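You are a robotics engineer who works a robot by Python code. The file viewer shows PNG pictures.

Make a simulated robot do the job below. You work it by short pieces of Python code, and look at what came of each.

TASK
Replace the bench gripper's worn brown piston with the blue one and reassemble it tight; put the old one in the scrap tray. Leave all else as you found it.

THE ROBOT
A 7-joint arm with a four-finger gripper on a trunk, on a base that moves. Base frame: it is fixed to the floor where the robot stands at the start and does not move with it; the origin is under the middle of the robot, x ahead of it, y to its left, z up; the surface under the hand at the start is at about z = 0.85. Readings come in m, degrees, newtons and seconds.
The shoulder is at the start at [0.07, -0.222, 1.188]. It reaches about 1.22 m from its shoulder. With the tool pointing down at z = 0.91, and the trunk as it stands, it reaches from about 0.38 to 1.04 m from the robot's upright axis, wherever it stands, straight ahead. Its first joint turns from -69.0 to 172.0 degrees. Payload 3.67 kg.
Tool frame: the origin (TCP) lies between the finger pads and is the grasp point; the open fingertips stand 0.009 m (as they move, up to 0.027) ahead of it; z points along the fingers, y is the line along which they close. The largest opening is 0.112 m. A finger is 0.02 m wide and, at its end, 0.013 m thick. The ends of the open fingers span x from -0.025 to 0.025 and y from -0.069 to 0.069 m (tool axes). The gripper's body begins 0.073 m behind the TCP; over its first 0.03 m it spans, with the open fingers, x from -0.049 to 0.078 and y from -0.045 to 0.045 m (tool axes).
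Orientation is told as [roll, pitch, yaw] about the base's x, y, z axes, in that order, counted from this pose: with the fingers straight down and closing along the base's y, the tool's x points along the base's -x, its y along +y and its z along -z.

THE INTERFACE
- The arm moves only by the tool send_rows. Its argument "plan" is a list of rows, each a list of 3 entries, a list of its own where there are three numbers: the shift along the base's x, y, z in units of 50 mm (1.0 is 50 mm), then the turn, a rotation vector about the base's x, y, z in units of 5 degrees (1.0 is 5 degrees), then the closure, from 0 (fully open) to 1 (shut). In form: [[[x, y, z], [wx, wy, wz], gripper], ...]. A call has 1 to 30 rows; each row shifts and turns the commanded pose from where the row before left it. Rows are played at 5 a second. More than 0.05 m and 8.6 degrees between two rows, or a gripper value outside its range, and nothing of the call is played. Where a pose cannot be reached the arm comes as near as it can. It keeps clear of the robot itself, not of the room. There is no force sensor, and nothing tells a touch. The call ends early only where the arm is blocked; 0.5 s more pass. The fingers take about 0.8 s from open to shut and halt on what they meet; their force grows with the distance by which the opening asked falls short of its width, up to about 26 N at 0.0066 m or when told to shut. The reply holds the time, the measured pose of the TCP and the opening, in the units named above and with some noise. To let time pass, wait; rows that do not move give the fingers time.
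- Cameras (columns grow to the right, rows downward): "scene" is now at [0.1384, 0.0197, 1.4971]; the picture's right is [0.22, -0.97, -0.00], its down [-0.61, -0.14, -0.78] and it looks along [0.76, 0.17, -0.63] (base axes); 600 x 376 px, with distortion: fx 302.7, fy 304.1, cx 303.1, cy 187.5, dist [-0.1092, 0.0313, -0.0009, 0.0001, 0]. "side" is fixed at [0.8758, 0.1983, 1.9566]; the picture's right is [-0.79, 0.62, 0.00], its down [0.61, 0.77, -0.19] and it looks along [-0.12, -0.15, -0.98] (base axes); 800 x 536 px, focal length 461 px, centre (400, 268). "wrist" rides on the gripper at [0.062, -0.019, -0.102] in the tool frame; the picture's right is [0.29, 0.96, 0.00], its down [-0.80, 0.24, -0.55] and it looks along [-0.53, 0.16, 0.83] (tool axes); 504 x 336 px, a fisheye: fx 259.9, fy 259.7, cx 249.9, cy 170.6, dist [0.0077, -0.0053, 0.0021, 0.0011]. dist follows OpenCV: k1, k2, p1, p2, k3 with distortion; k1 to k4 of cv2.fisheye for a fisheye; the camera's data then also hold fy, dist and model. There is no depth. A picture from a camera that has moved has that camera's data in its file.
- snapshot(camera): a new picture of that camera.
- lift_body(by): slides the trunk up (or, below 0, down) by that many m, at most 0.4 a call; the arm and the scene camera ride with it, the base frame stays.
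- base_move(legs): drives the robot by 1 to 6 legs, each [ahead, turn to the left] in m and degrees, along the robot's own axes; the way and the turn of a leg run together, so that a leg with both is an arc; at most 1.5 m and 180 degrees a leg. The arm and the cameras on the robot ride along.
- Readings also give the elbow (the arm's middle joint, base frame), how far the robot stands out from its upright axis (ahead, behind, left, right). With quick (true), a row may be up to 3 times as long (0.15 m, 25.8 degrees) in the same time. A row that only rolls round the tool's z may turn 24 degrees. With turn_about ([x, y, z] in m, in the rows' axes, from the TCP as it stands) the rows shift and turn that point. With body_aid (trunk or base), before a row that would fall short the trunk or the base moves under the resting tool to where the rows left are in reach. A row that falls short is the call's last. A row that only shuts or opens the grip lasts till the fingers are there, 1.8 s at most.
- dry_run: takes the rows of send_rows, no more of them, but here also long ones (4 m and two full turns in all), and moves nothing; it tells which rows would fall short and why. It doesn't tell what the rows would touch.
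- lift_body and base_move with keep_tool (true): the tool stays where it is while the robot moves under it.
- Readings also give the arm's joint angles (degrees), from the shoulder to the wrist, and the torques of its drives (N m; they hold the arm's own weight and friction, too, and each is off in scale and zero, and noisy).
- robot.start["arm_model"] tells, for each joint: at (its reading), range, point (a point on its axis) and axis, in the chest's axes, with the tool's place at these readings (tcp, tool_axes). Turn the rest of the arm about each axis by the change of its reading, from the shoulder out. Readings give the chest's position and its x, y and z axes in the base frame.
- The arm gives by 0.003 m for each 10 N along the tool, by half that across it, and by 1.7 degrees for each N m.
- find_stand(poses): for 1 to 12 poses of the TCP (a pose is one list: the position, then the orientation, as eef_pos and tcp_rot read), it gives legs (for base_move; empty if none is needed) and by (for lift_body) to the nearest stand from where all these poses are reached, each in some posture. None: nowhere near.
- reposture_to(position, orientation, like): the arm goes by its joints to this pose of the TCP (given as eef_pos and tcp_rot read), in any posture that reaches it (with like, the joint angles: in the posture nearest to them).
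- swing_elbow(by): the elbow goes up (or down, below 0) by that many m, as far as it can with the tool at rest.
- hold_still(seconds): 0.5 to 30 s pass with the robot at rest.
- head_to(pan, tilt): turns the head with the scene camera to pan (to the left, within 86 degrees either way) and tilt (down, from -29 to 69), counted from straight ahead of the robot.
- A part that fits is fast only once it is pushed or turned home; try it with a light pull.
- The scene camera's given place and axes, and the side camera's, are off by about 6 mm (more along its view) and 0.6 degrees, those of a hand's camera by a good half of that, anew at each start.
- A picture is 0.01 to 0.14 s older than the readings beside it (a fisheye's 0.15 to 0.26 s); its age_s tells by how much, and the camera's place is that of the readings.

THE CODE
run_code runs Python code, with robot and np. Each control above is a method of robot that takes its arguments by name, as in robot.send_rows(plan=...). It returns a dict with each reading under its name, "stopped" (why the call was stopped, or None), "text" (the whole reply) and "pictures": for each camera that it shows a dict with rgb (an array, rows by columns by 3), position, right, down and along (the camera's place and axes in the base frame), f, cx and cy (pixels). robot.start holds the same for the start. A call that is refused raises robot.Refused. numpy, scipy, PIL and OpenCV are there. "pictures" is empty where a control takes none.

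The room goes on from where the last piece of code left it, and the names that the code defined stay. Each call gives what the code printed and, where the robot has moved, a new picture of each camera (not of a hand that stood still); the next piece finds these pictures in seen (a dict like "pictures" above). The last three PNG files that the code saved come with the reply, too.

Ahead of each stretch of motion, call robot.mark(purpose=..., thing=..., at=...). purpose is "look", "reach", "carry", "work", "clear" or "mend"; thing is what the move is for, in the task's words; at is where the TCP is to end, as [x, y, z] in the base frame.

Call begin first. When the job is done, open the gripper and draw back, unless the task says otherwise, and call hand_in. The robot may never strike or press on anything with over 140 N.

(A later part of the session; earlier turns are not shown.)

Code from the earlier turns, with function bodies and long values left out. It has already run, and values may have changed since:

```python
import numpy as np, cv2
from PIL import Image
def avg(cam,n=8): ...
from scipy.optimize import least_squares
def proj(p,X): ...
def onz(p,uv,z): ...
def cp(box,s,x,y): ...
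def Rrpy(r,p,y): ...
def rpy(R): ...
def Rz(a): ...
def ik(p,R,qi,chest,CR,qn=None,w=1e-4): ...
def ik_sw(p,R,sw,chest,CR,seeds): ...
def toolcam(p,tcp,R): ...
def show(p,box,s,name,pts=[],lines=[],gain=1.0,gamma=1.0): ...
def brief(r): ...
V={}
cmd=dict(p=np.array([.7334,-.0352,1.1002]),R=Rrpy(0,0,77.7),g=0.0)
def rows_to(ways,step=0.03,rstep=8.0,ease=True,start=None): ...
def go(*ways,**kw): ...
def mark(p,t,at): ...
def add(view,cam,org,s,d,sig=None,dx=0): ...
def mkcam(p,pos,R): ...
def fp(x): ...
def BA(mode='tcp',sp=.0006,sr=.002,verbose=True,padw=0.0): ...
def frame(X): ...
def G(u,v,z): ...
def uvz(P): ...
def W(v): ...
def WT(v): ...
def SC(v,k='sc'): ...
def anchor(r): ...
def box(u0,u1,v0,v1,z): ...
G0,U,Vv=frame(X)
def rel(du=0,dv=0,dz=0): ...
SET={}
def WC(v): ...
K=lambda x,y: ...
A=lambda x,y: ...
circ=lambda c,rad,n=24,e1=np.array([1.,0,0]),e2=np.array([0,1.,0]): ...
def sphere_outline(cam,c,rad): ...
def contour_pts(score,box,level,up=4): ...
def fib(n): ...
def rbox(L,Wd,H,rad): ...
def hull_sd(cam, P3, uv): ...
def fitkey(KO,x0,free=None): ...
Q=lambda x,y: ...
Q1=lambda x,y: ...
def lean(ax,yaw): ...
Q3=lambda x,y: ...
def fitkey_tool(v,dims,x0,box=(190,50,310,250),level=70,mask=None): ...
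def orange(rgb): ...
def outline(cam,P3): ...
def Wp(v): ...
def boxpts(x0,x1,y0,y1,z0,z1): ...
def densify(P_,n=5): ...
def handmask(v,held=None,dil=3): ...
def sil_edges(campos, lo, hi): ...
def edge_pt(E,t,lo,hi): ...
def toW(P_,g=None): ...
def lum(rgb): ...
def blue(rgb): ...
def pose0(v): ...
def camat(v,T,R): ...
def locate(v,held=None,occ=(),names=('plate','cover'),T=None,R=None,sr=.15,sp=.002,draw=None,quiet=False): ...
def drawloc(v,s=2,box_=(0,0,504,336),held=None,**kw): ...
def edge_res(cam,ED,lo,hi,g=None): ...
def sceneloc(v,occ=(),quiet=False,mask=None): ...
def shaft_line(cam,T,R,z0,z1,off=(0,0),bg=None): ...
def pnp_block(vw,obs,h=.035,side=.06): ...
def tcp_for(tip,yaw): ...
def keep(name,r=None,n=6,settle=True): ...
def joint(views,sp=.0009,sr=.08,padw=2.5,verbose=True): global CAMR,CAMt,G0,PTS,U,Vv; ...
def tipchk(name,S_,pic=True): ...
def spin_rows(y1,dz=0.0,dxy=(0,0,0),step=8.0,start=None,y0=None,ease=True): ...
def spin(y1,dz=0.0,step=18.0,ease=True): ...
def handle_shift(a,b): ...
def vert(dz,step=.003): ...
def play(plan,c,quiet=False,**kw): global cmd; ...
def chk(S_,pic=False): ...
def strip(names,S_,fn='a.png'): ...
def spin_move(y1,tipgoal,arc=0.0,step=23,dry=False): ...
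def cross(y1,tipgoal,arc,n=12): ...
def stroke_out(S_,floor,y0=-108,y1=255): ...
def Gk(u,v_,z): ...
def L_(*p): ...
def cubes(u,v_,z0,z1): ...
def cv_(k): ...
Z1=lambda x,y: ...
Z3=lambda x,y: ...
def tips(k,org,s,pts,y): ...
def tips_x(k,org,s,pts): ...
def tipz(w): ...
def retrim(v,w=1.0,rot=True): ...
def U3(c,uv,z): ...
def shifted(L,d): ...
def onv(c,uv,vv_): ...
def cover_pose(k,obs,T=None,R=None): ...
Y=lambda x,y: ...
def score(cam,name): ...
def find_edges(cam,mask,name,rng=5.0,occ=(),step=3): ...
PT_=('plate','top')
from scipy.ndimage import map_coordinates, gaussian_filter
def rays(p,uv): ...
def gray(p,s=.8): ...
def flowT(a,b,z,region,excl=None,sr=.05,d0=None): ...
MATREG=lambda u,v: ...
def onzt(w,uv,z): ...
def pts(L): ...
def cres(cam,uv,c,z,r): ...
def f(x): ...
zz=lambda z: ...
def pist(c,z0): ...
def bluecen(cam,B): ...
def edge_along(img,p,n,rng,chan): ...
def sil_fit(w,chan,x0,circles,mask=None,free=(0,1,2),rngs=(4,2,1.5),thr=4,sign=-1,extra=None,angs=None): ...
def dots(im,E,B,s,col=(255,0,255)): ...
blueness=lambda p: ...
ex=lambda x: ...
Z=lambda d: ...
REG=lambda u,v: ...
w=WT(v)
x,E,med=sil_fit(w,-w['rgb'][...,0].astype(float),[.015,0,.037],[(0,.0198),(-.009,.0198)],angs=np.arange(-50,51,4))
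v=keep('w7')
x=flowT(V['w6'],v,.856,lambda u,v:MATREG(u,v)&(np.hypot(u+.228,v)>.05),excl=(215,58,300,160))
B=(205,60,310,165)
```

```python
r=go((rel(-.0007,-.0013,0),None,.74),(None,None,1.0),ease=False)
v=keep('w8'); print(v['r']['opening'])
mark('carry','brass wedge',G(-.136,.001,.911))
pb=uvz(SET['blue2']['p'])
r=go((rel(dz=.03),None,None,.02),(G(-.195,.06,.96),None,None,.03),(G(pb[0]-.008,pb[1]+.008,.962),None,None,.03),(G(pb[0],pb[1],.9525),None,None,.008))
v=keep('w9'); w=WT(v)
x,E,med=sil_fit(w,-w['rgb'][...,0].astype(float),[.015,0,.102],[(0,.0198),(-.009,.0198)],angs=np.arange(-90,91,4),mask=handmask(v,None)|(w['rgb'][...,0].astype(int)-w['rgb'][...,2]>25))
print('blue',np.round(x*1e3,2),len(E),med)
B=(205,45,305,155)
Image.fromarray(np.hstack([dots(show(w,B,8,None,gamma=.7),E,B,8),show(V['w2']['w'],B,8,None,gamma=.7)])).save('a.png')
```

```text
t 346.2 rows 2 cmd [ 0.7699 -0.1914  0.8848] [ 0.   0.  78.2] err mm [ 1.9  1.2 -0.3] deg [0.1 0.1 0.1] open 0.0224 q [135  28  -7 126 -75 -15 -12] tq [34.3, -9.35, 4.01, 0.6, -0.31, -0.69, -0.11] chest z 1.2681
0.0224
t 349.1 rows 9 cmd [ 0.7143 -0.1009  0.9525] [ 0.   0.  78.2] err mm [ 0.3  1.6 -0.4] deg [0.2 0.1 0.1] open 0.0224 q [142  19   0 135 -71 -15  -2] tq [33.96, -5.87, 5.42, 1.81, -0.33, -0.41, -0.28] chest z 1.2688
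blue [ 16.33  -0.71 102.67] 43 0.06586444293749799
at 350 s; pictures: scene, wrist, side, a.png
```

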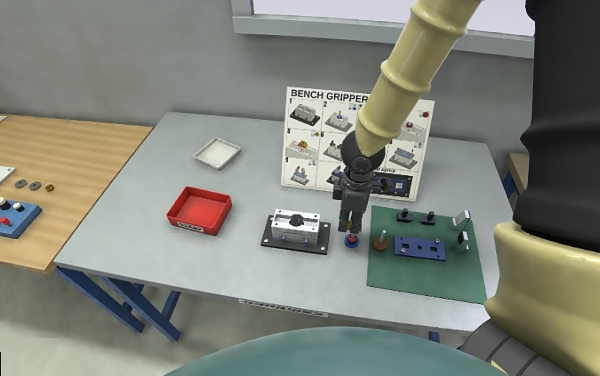

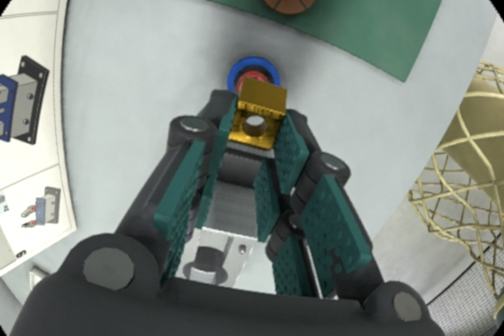

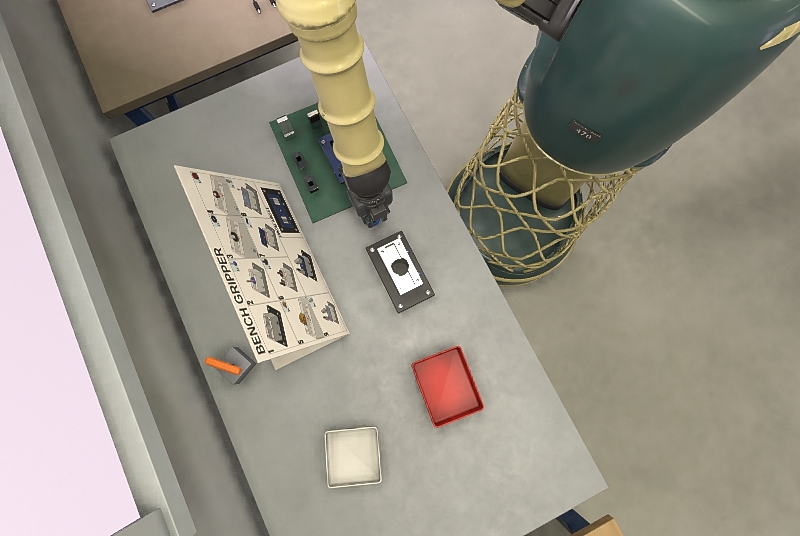

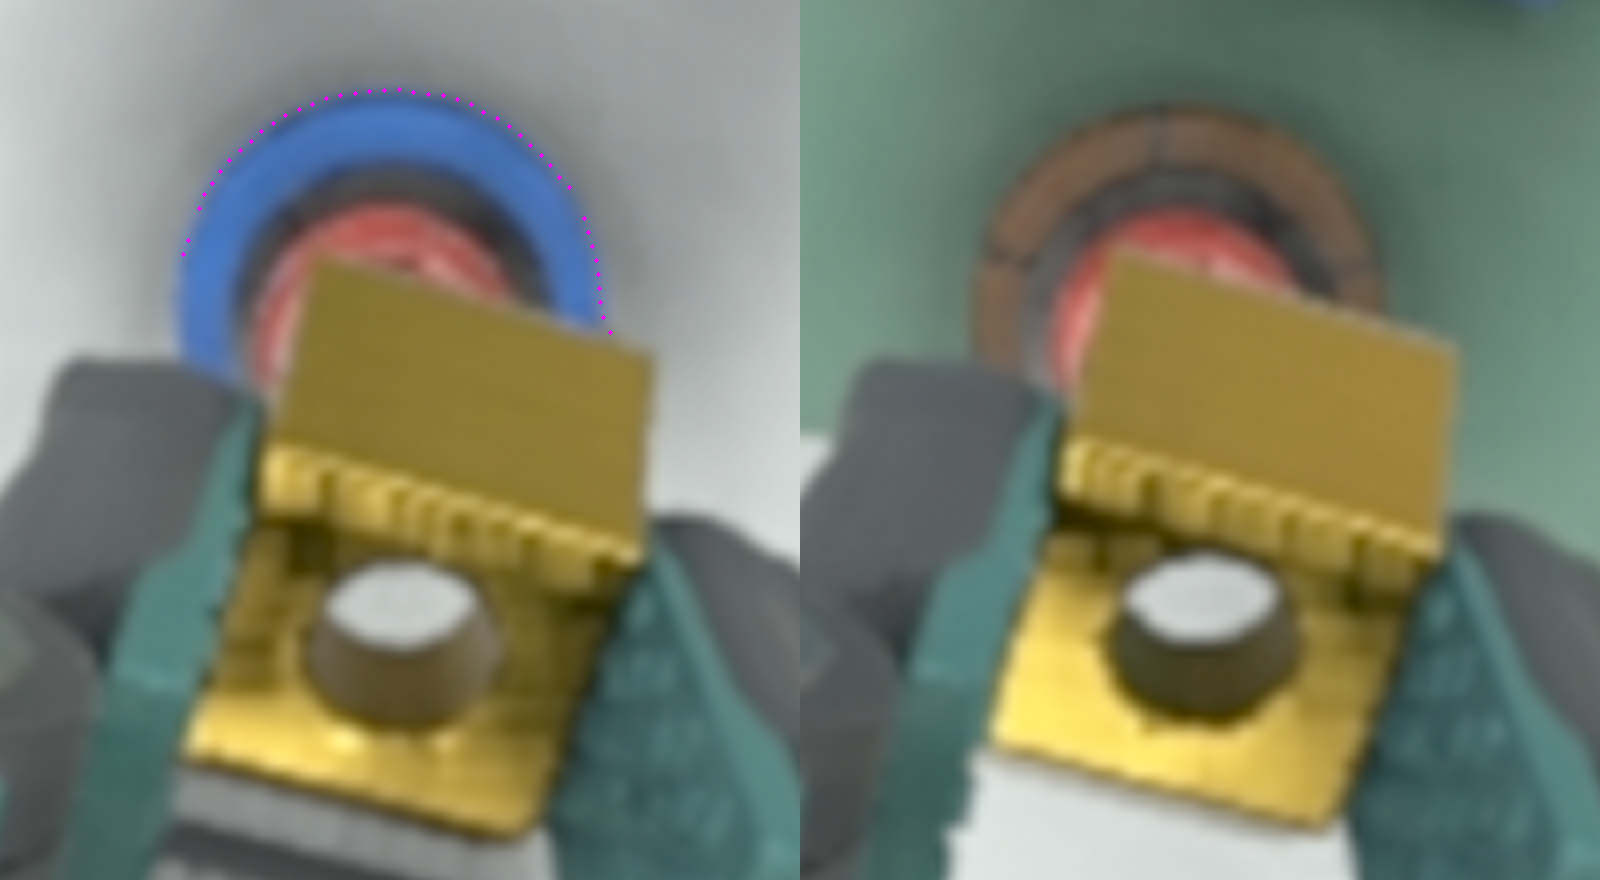

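```python
P=[onz(w,cp(B,8,*a),.0163) for a in[(262,452),(648,555),(527,840),(183,748)]]; hc=np.mean(P,0); print(np.round(np.array(P)*1e3,1),hc*1e3,onz(w,cp(B,8,404,645),.0163)*1e3)
du=(hc[0]-x[0])+.0004; dv=-(x[1]-hc[1])*.8; print(du,dv)
assert abs(du)<.002 and abs(dv)<.002
r=go((rel(du,dv,-.002),None,None,.002),(rel(du,dv,-.014),None,None,.003),ease=False); v=keep('w10'); w=WT(v)
x,E,med=sil_fit(w,-w['rgb'][...,0].astype(float),[.015,0,.088],[(0,.0198),(-.009,.0198)],angs=np.arange(-70,71,4),mask=handmask(v,None)|(w['rgb'][...,0].astype(int)-w['rgb'][...,2]>25))
print('blue',np.round(x*1e3,2),len(E),med,v['r']['joint torques'],np.round((uvz(pose0(v)[0])-uvz(cmd['p']))*1e3,1))
Image.fromarray(dots(show(w,B,8,None,gamma=.7),E,B,8)).save('a.png')
```

```text
[[ 24.5 -11.5  16.3]
 [ 25.   11.5  16.3]
 [  5.1  10.8  16.3]
 [  5.1 -11.1  16.3]] [14.9012 -0.0845 16.3   ] [15.3409 -0.33   16.3   ]
-0.0010259214193724328 0.0004977904620738793
t 351.3 rows 6 cmd [ 0.7146 -0.102   0.9385] [ 0.   0.  78.2] err mm [ 1.7  2.  -0.4] deg [0.1 0.1 0.1] open 0.0224 q [140  17  -1 135 -72 -12  -1] tq [33.22, -4.73, 2.57, 1.79, -0.39, -0.69, 0.0] chest z 1.2687
blue [15.    0.58 87.01] 34 0.03731555328267966 [33.69, -3.26, 4.27, 1.86, -0.3, -0.53, -0.04] [2.2 0.8 0.4]
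at 352 s; pictures: scene, wrist, side, a.png
```

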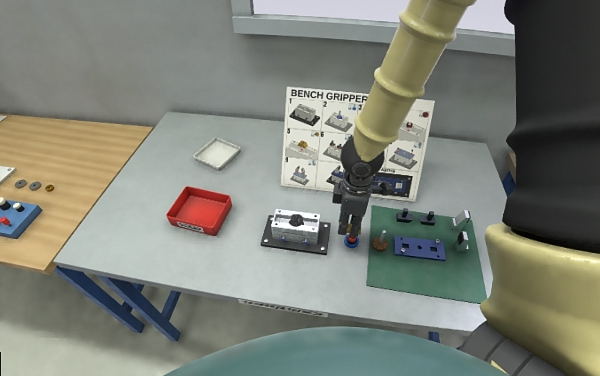

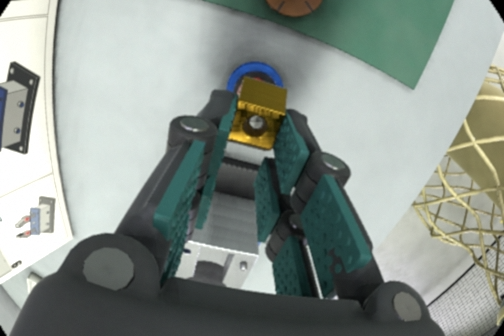

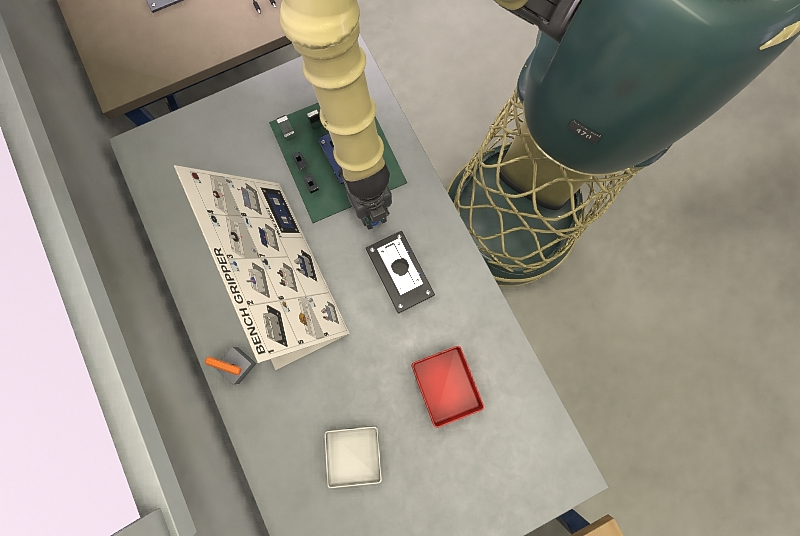

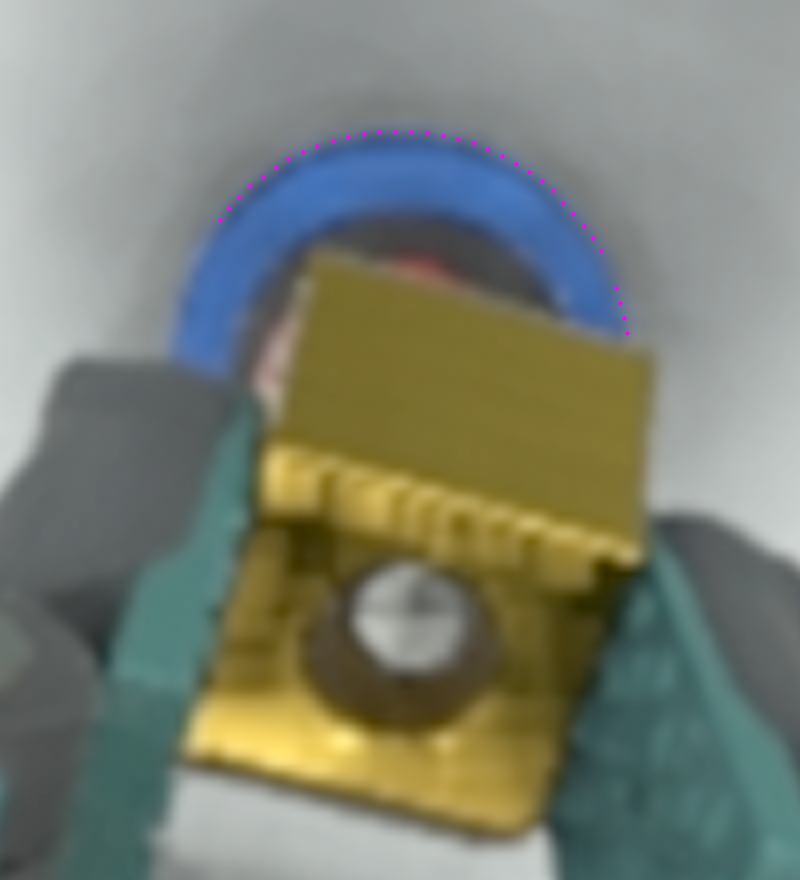

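```python
r=go((rel(0,-.0004,-.020),None,None,.007),(rel(0,-.0004,-.0272),None,None,.0036),ease=False); v=keep('w11'); w=WT(v)
x,E,med=sil_fit(w,-w['rgb'][...,0].astype(float),[.015,0,.061],[(0,.0198),(-.009,.0198)],angs=np.arange(-70,71,4),mask=handmask(v,None)|(w['rgb'][...,0].astype(int)-w['rgb'][...,2]>25))
print('blue',np.round(x*1e3,2),len(E),med,v['r']['joint torques'],np.round((uvz(pose0(v)[0])-uvz(cmd['p']))*1e3,1))
B=(205,55,305,165)
Image.fromarray(np.hstack([dots(show(w,B,8,None,gamma=.7),E,B,8),show(V['w1']['w'],B,8,None,gamma=.7)])).save('a.png')
```

```text
t 353.2 rows 5 cmd [ 0.7142 -0.1019  0.9113] [ 0.   0.  78.2] err mm [2.  1.1 1.4] deg [0.1 0.1 0.1] open 0.0224 q [136  11  -4 134 -74  -5   3] tq [36.38, -0.26, -0.29, 4.76, -0.16, -0.42, -0.11] chest z 1.2691
blue [14.16 -0.03 62.18] 31 0.03471960764769161 [35.51, -2.64, 1.54, 2.2, -0.27, -0.44, 0.05] [1.3 0.8 1. ]
at 354 s; pictures: scene, wrist, side, a.png
```

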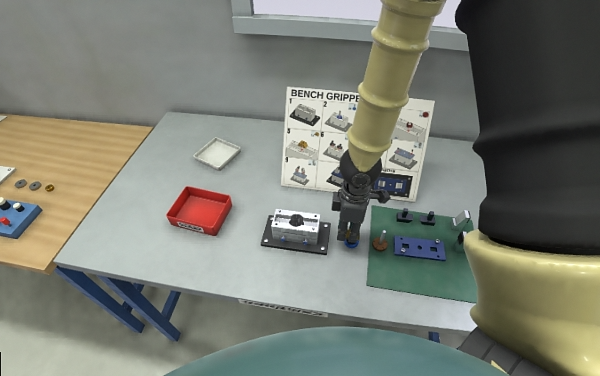

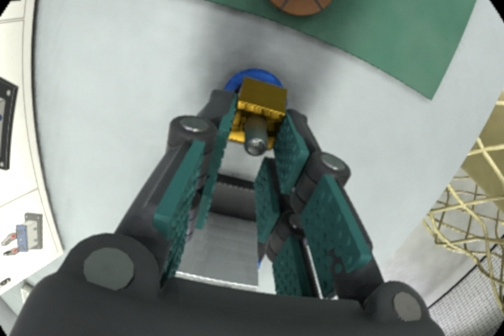

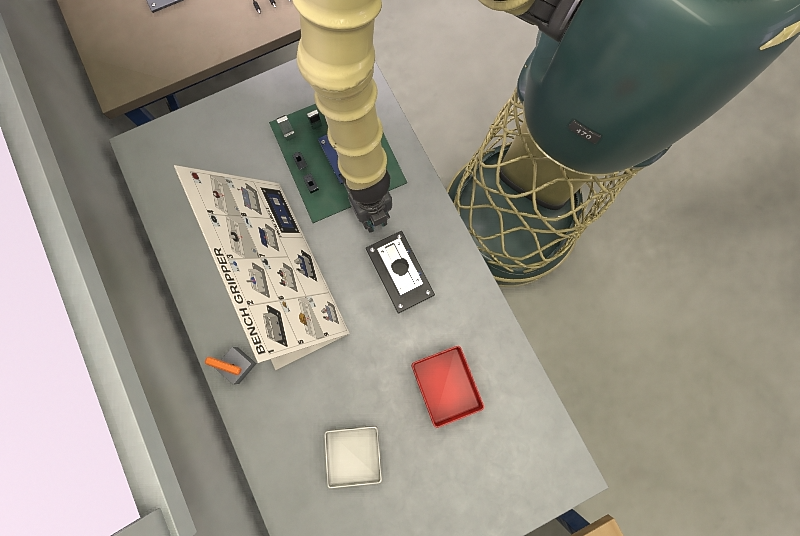

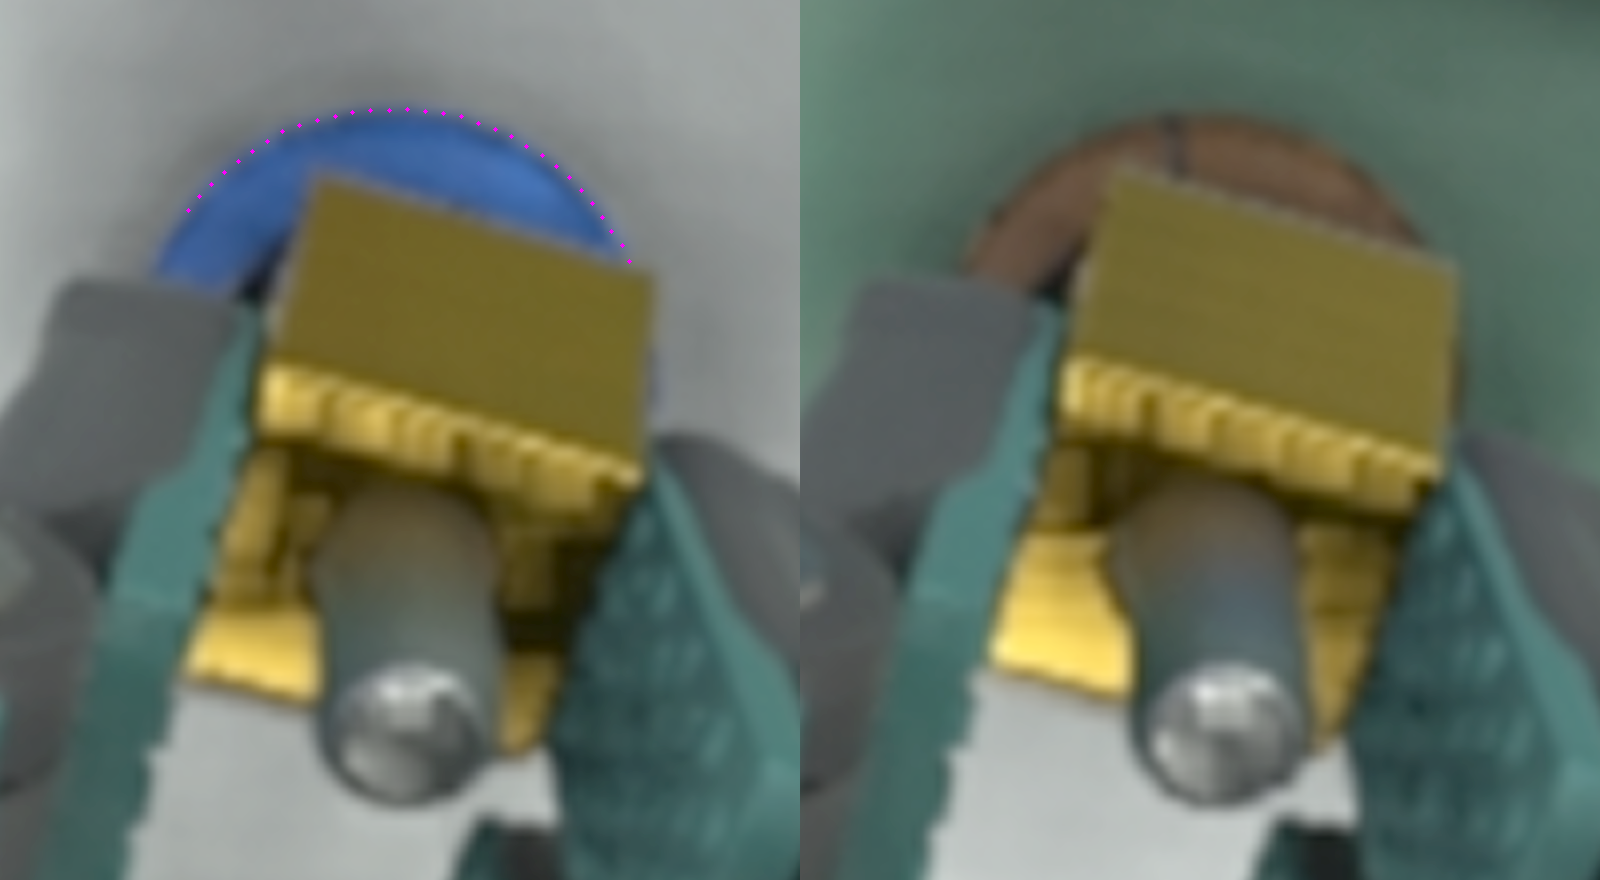

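```python
mark('reach','blue piston',rel(.0006,0,.0137))
r=go((rel(dz=.0004),None,.73),(rel(.0006,0,.0137),None,None,.007),(None,None,1.0),ease=False)
v=keep('b6'); w=WT(v); print(v['r']['opening'])
def blue_in_hand(v,z=.075,free=(0,1,2)):
    w=WT(v); x,E,med=sil_fit(w,-w['rgb'][...,0].astype(float),[.015,0,z],[(0,.0198),(-.009,.0198)],angs=np.arange(-70,71,3),mask=handmask(v,None)|(w['rgb'][...,0].astype(int)-w['rgb'][...,2]>25),free=free)
    print('blue',np.round(x*1e3,2),len(E),round(med,3)); return x,E
x,E=blue_in_hand(v)
B=(205,50,305,150)
Image.fromarray(np.hstack([dots(show(w,B,8,None,gamma=.7),E,B,8),show(V['p6']['w'],B,8,None,gamma=.7)])).save('a.png')
if abs(x[0]-.015)<.0015 and abs(x[1])<.001 and v['r']['opening']<.0115:
    mark('carry','blue piston with washer, spring and wedge',G(.015,0,.9505))
    r=go((rel(dz=.055),None,None,.022),(G(-.115,0,1.012),None,None,.025),(G(-.005,0,1.018),None,None,.03),(G(.0147,0,1.008),None,None,.015),(G(.0147,0,1.0005),None,None,.005))
    v=keep('b7'); locate(v,names=PT_); x,E=blue_in_hand(v)
    Image.fromarray(drawloc(v,s=2)).save('b.png')
    Image.fromarray(np.hstack([dots(show(WT(v),B,8,None,gamma=.7),E,B,8),show(V['p4']['w'],B,8,None,gamma=.7)])).save('c.png')
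```

```text
t 355.7 rows 4 cmd [ 0.7143 -0.1013  0.925 ] [ 0.   0.  78.2] err mm [1.  1.9 0.8] deg [0.2 0.1 0.1] open 0.0098 q [138  14  -2 134 -73  -9   1] tq [35.03, -3.57, 2.3, 2.35, -0.56, -0.52, 0.1] chest z 1.2695
0.0098
blue [14.68 -0.19 73.97] 41 0.046
t 359.4 rows 14 cmd [0.7443 0.0472 1.0005] [ 0.   0.  78.2] err mm [2.2 2.5 0.1] deg [0.2 0.1 0.1] open 0.0098 q [140  16  18 127 -56 -29  -3] tq [37.26, 0.1, 7.31, -1.47, -0.09, -0.76, -0.19] chest z 1.268
located uvz [  15.2     0.9  1000.16] rpy [ 0.03 -0.17 78.36] d(read) [-0.5 -1.2 -1. ] sd [0.14 0.23 0.25] n {'plate': 68, 'top': 76} med 0.13
blue [17.08  0.37 72.49] 21 0.133
at 360 s; pictures: scene, wrist, side, a.png, b.png, c.png
```

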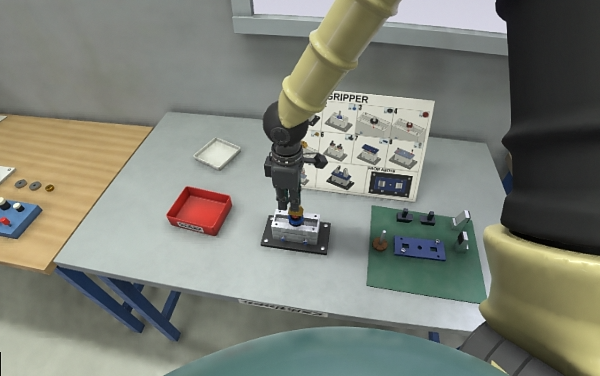

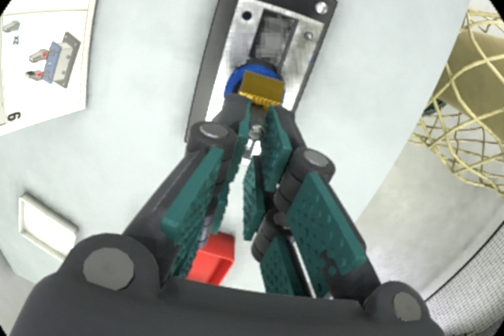

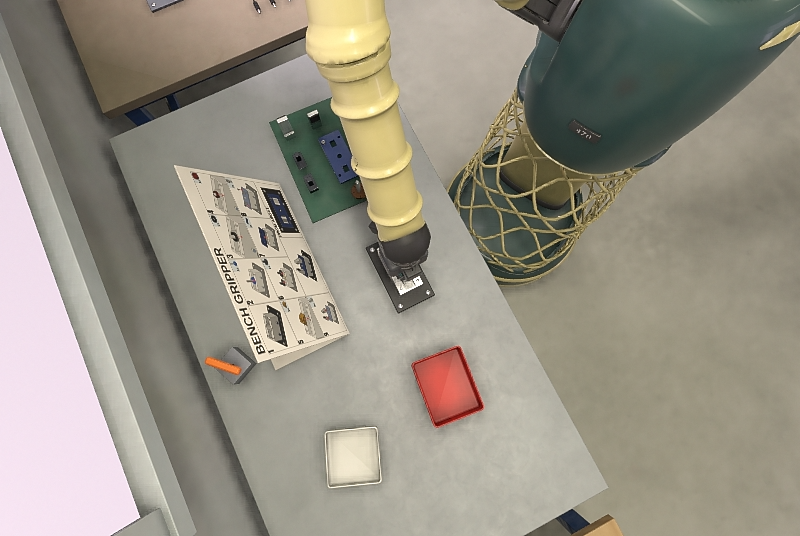

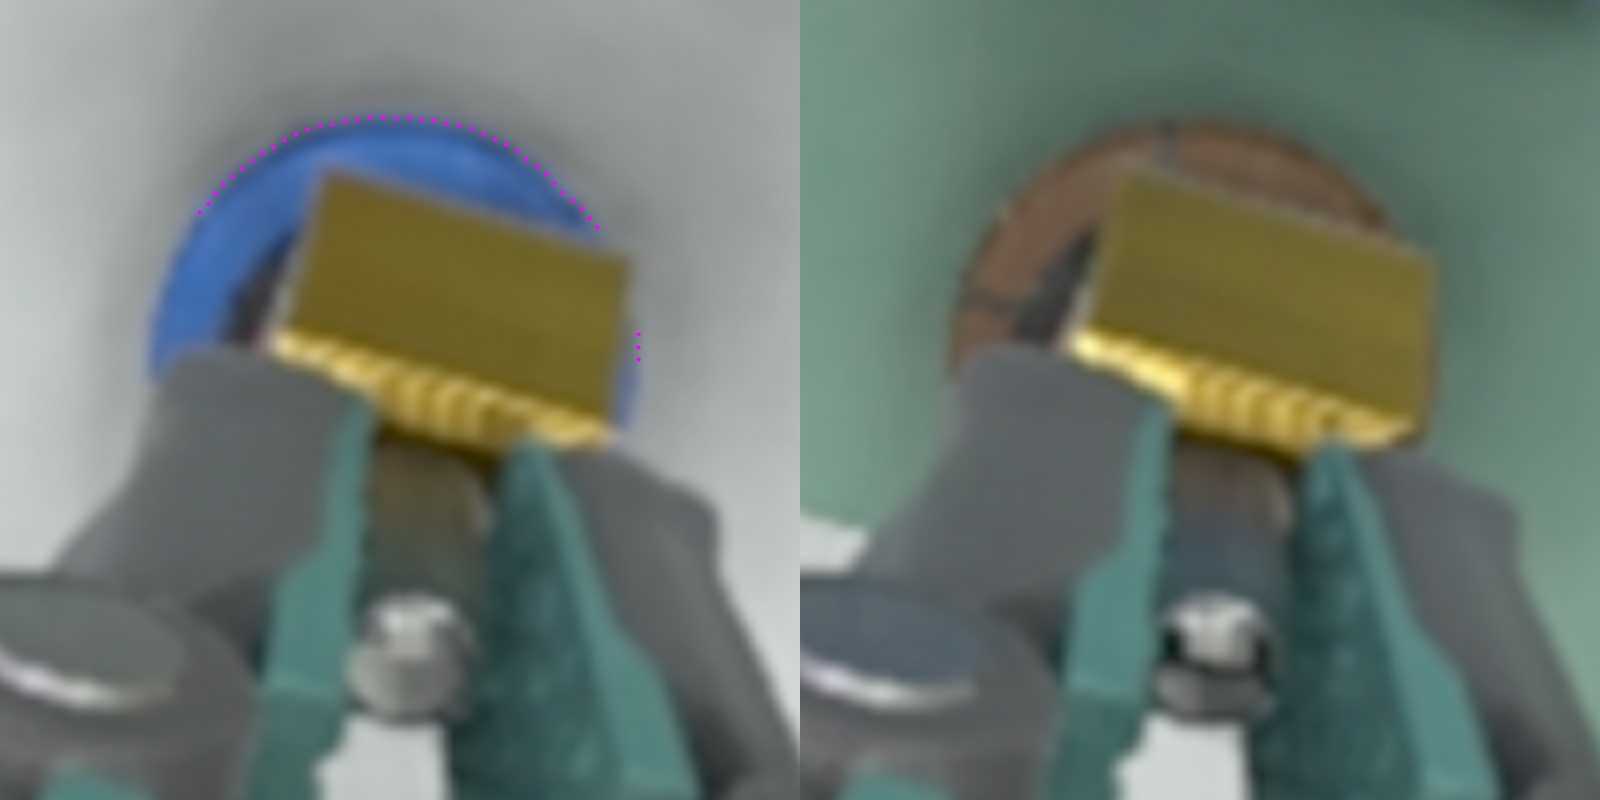

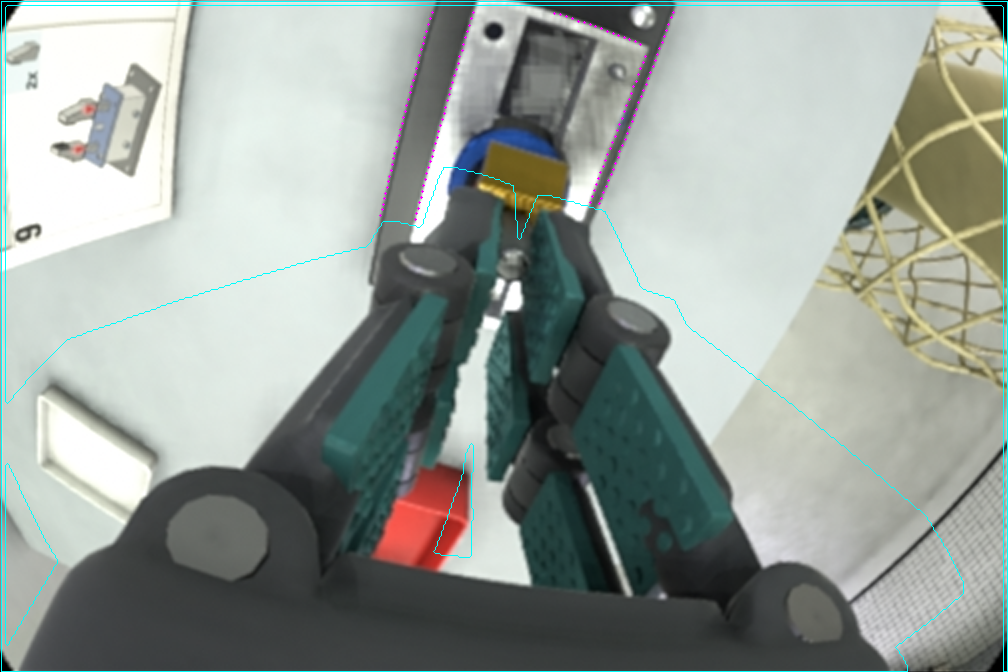

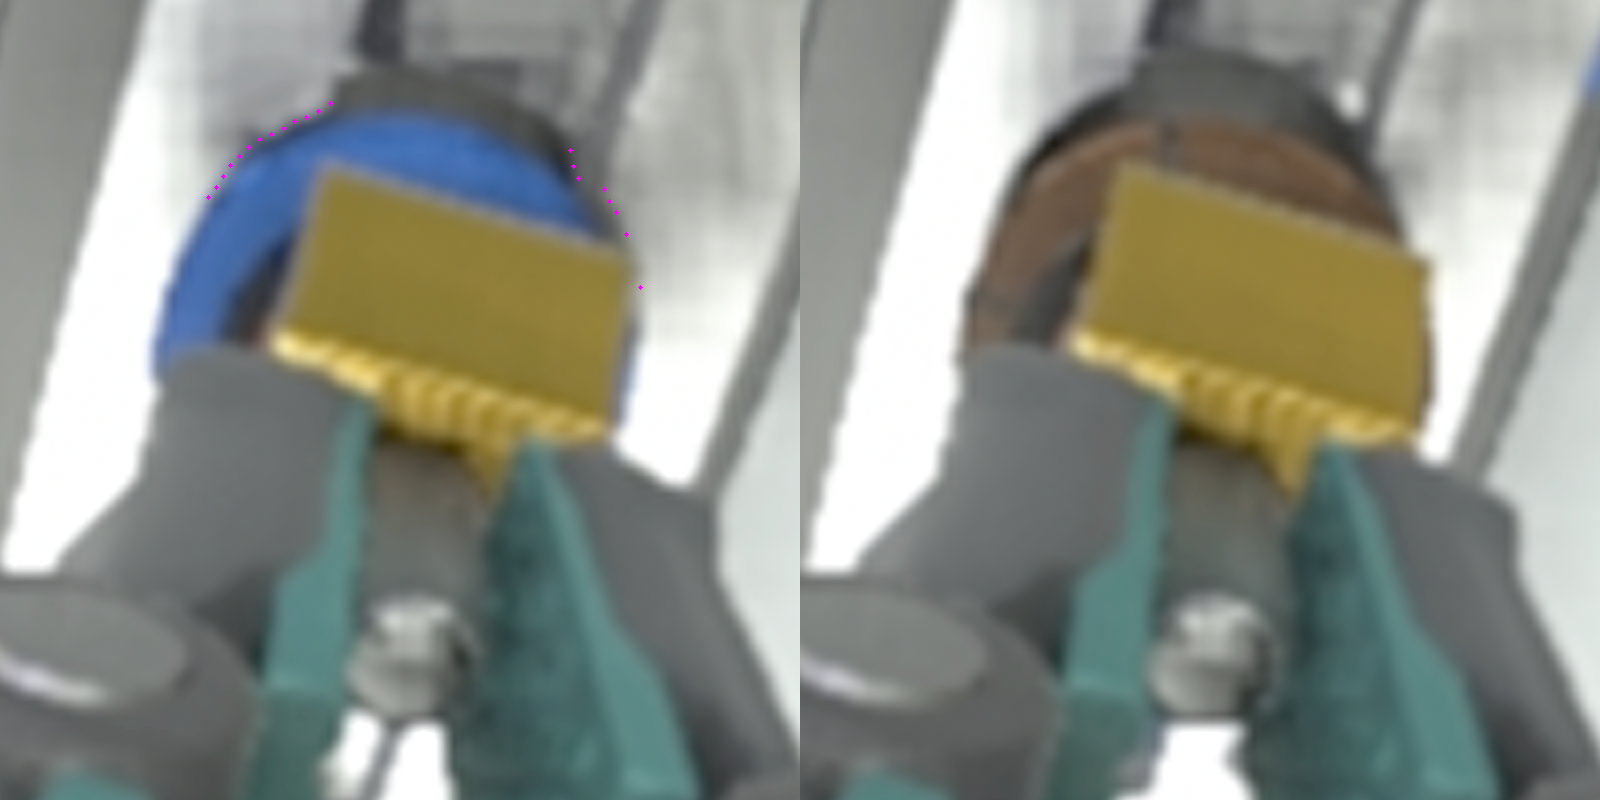

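```python
def disc(v,kind,z=.0745):
    w=WT(v); I=w['rgb'].astype(float)
    ch=(I[...,2]-I[...,0]) if kind=='b' else (I[...,0]-I[...,2])
    gold=cv2.dilate(((I[...,1]-I[...,2])>45).astype(np.uint8),np.ones((3,3)))>0
    x,E,med=sil_fit(w,ch,[.015,0,z],[(0,.0198),(-.009,.0198)],angs=np.arange(-100,101,3),mask=gold,free=(0,1),thr=3,rngs=(2.5,1.5)); return x,len(E),round(med,3)
for k,kind in[('p4','o'),('p5','o'),('p6','o'),('b6','b'),('b7','b')]:
    x,n,med=disc(V[k],kind); print(k,np.round(x*1e3,2),n,med)
xo=disc(V['p5'],'o')[0]; xb=disc(V['b7'],'b')[0]
for k,xx in[('p2',xo),('p3',xo),('p4',xo),('b7',xb)]:
    v=V[k]; print(k,np.round(rpy(v['R']),2),'disc',np.round(uvz(v['T']+v['R']@xx)*1e3,2),'rod top',np.round(uvz(v['T']+v['R']@np.r_[xx[:2],.0095])*1e3,2))
```

```text
p4 [14.6   0.31 74.5 ] 47 0.138
p5 [14.26  0.17 74.5 ] 47 0.092
p6 [14.35 -0.11 74.5 ] 52 0.048
b6 [14.31  0.04 74.5 ] 56 0.094
b7 [14.67  0.01 74.5 ] 55 0.074
p2 [ 0.17  0.16 78.22] disc [  0.23  -0.25 876.05] rod top [  0.41  -0.07 941.05]
p3 [ 0.13  0.14 78.22] disc [  0.47  -0.07 885.37] rod top [  0.62   0.07 950.37]
p4 [ 0.17  0.14 78.27] disc [  0.63   0.18 943.09] rod top [   0.79    0.37 1008.09]
b7 [ 0.03 -0.17 78.36] disc [  0.76   0.88 925.62] rod top [  0.57   0.91 990.62]
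at 360 s; pictures: none, as the robot has not moved
```

```python
def discpos(v):
    locate(v,names=PT_,quiet=True); xx=disc(v,'b')[0]; d=uvz(v['T']+v['R']@xx); print('disc',np.round(d*1e3,2),'inhand',np.round(xx*1e3,2),'rpy',np.round(rpy(v['R']),2),'tq',v['r']['joint torques'][:4]); return d
r=go((rel(-.0004,-.0008,-.0033),None,None,.002),ease=False); v=keep('b8'); d=discpos(v)
e=np.array([.0002,-.0001])-d[:2]
if np.linalg.norm(e)<.0012:
    r=go((rel(e[0]*.8,e[1]*.8,-.0008),None,None,.002),(rel(e[0]*.8,e[1]*.8,-.0065),None,None,.002),ease=False); v=keep('b9'); d=discpos(v)
show(v['w'],(205,40,305,150),8,'a.png',gamma=.7)
```

```text
t 360.6 rows 2 cmd [0.7435 0.047  0.9972] [ 0.   0.  78.2] err mm [1.1 1.2 0.3] deg [0.2 0.1 0.1] open 0.0098 q [140  15  18 127 -56 -28  -3] tq [37.64, -0.22, 5.66, -1.65, -0.58, -0.52, 0.1] chest z 1.268
disc [  0.11  -0.49 922.43] inhand [14.67 -0.05 74.5 ] rpy [ 0.05 -0.18 78.35] tq [37.83, 1.49, 8.06, -1.68]
t 362.4 rows 4 cmd [0.7438 0.047  0.9907] [ 0.   0.  78.2] err mm [-0.1  0.6  3. ] deg [-0.2  0.  -0.1] open 0.0098 q [140  15  18 127 -56 -28  -3] tq [33.77, -1.17, 4.29, -1.59, -0.9, -0.31, -0.04] chest z 1.2679
disc [  0.01   0.24 918.99] inhand [14.83 -0.12 74.5 ] rpy [-0.15  0.08 78.31] tq [33.59, 1.52, 4.96, -1.17]
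at 363 s; pictures: scene, wrist, side, a.png
```

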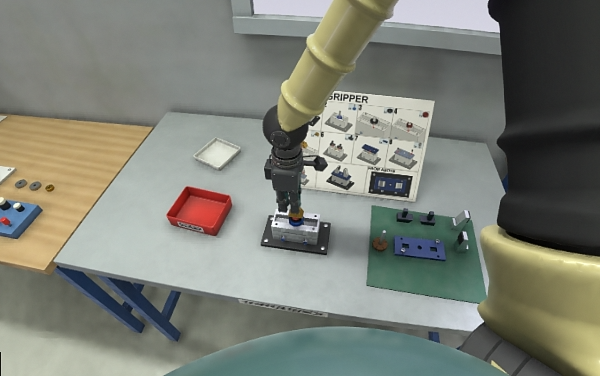

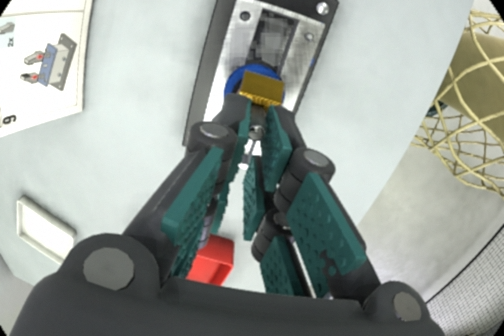

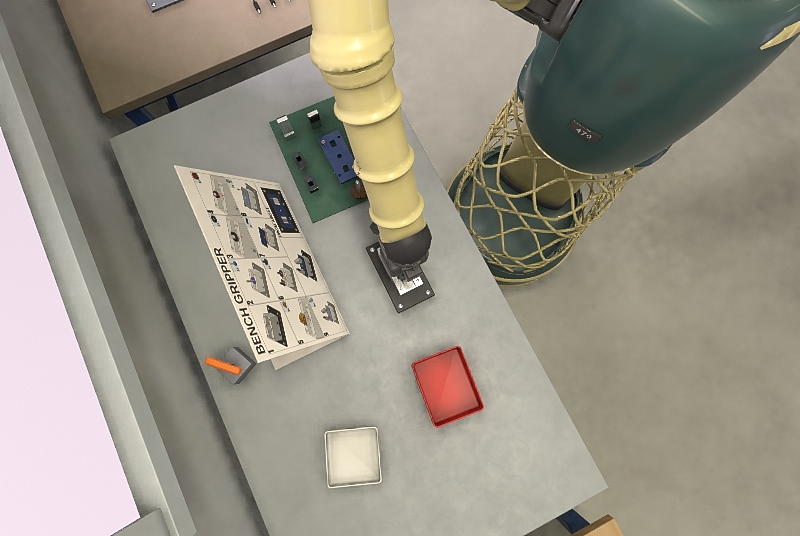

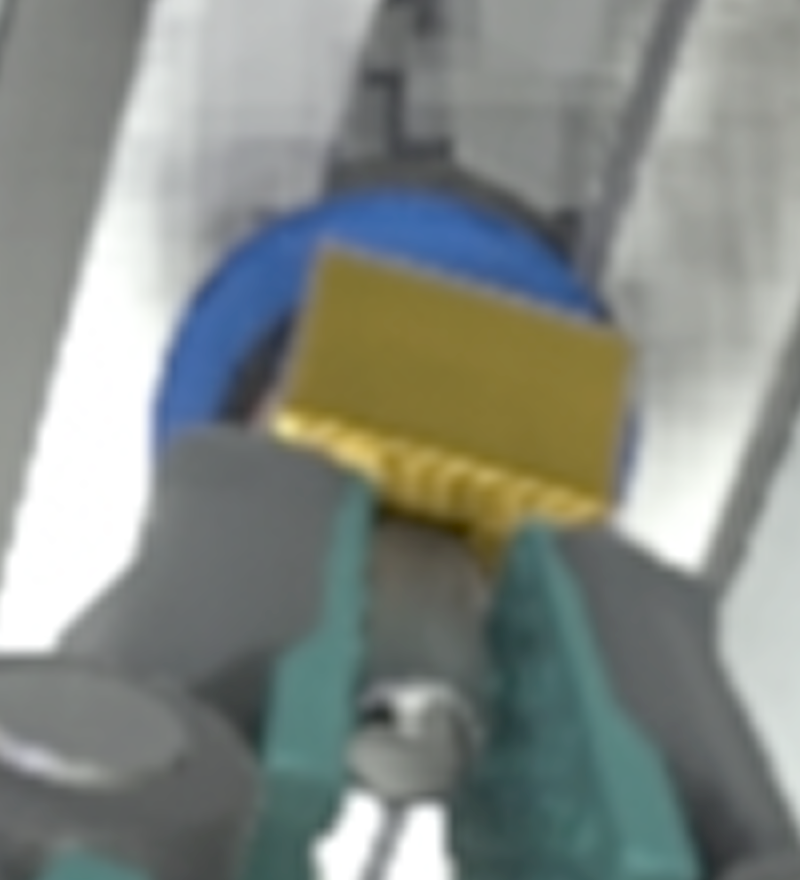

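```python
s_=robot.snapshot(camera='wrist'); print([k for k in s_ if k!='pictures'])
def rimfit(v,z=.9205,arcs=((40,140),(220,320)),free_r=True,draw=None,rng=2.0,r0=.0205,excl=None):
    cam=camat(v,v['T'],v['R']); ch=gaussian_filter(v['w']['rgb'].astype(float).mean(2),.5); m=handmask(v,None) if excl is None else excl
    x=np.array([0,0,r0])
    for rg in(rng,1.2):
        E=[]
        for a0,a1 in arcs:
            for a in np.radians(np.arange(a0,a1+1,3)):
                e=U*np.cos(a)+Vv*np.sin(a); c=G(x[0],x[1],z); p,q=proj(cam,[c+e*x[2],c+e*(x[2]+.001)]); n=(q-p)/np.linalg.norm(q-p)
                if m[int(p[1]),int(p[0])]: continue
                t,g=edge_along(None,p,n,rg,ch); i=np.argmax(np.where(np.abs(t)<=rg,g,-1e9))
                if g[i]<8 or abs(t[i])>=rg: continue
                E.append(p+n*(t[i]+.125*(g[i-1]-g[i+1])/(g[i-1]-2*g[i]+g[i+1])))
        E=np.array(E)
        s=least_squares(lambda x:cres(cam,E,G(x[0],x[1],0),z,x[2])/.15,x,x_scale=1e-3,loss='cauchy'); x=s.x
    print(np.round(x*1e3,2),len(E),round(float(np.median(np.abs(s.fun)))*.15,3))
    c=proj(cam,[G(0,0,z)])[0].astype(int); B=(c[0]-45,c[1]-45,c[0]+45,c[1]+45)
    return dots(show(cam,B,7,None,gamma=.8,lines=[circ(G(x[0],x[1],z),x[2],48)]),E,B,7)
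ims=[]
for k in['p0','j0','j1','j9','j8']:
    try:
        if 'T' not in V[k]: locate(V[k],names=PT_)
        print(k,np.round(uvz(V[k]['T'])*1e3,1),end=' '); ims.append(rimfit(V[k],excl=np.zeros((336,504),bool)))
    except Exception as e: print(k,e)
ims+= [np.zeros_like(ims[0])]*(6-len(ims))
Image.fromarray(np.vstack([np.hstack(ims[:3]),np.hstack(ims[3:])])).save('a.png')
v=V['b9']; v['w']['rgb']=avg('wrist',16)['rgb']; cam=camat(v,v['T'],v['R']); B=(215,52,295,112)
Image.fromarray(np.hstack([show(cam,B,11,None,gamma=.9),show(cam,B,11,None,gamma=.9,lines=[circ(G(0,0,.9205),.0205,72)])])).save('b.png')
```

```text
['stopped', 'text', 'taken']
p0 [ 15.6  -1.1 980.2] [-0.56 -0.07 20.06] 55 0.059
j0 [-53.5   1.  985.3] [-0.23  0.09 19.87] 57 0.062
j1 [-53.6  -1.6 956.9] [-0.6   0.7  20.51] 47 0.113
j9 [ 53.7   0.4 957.2] [-0.33 -0.15 20.29] 68 0.049
j8 [ 52.6   0.1 986.3] [-0.21  0.02 20.16] 68 0.063
at 363 s; pictures: a.png, b.png
```

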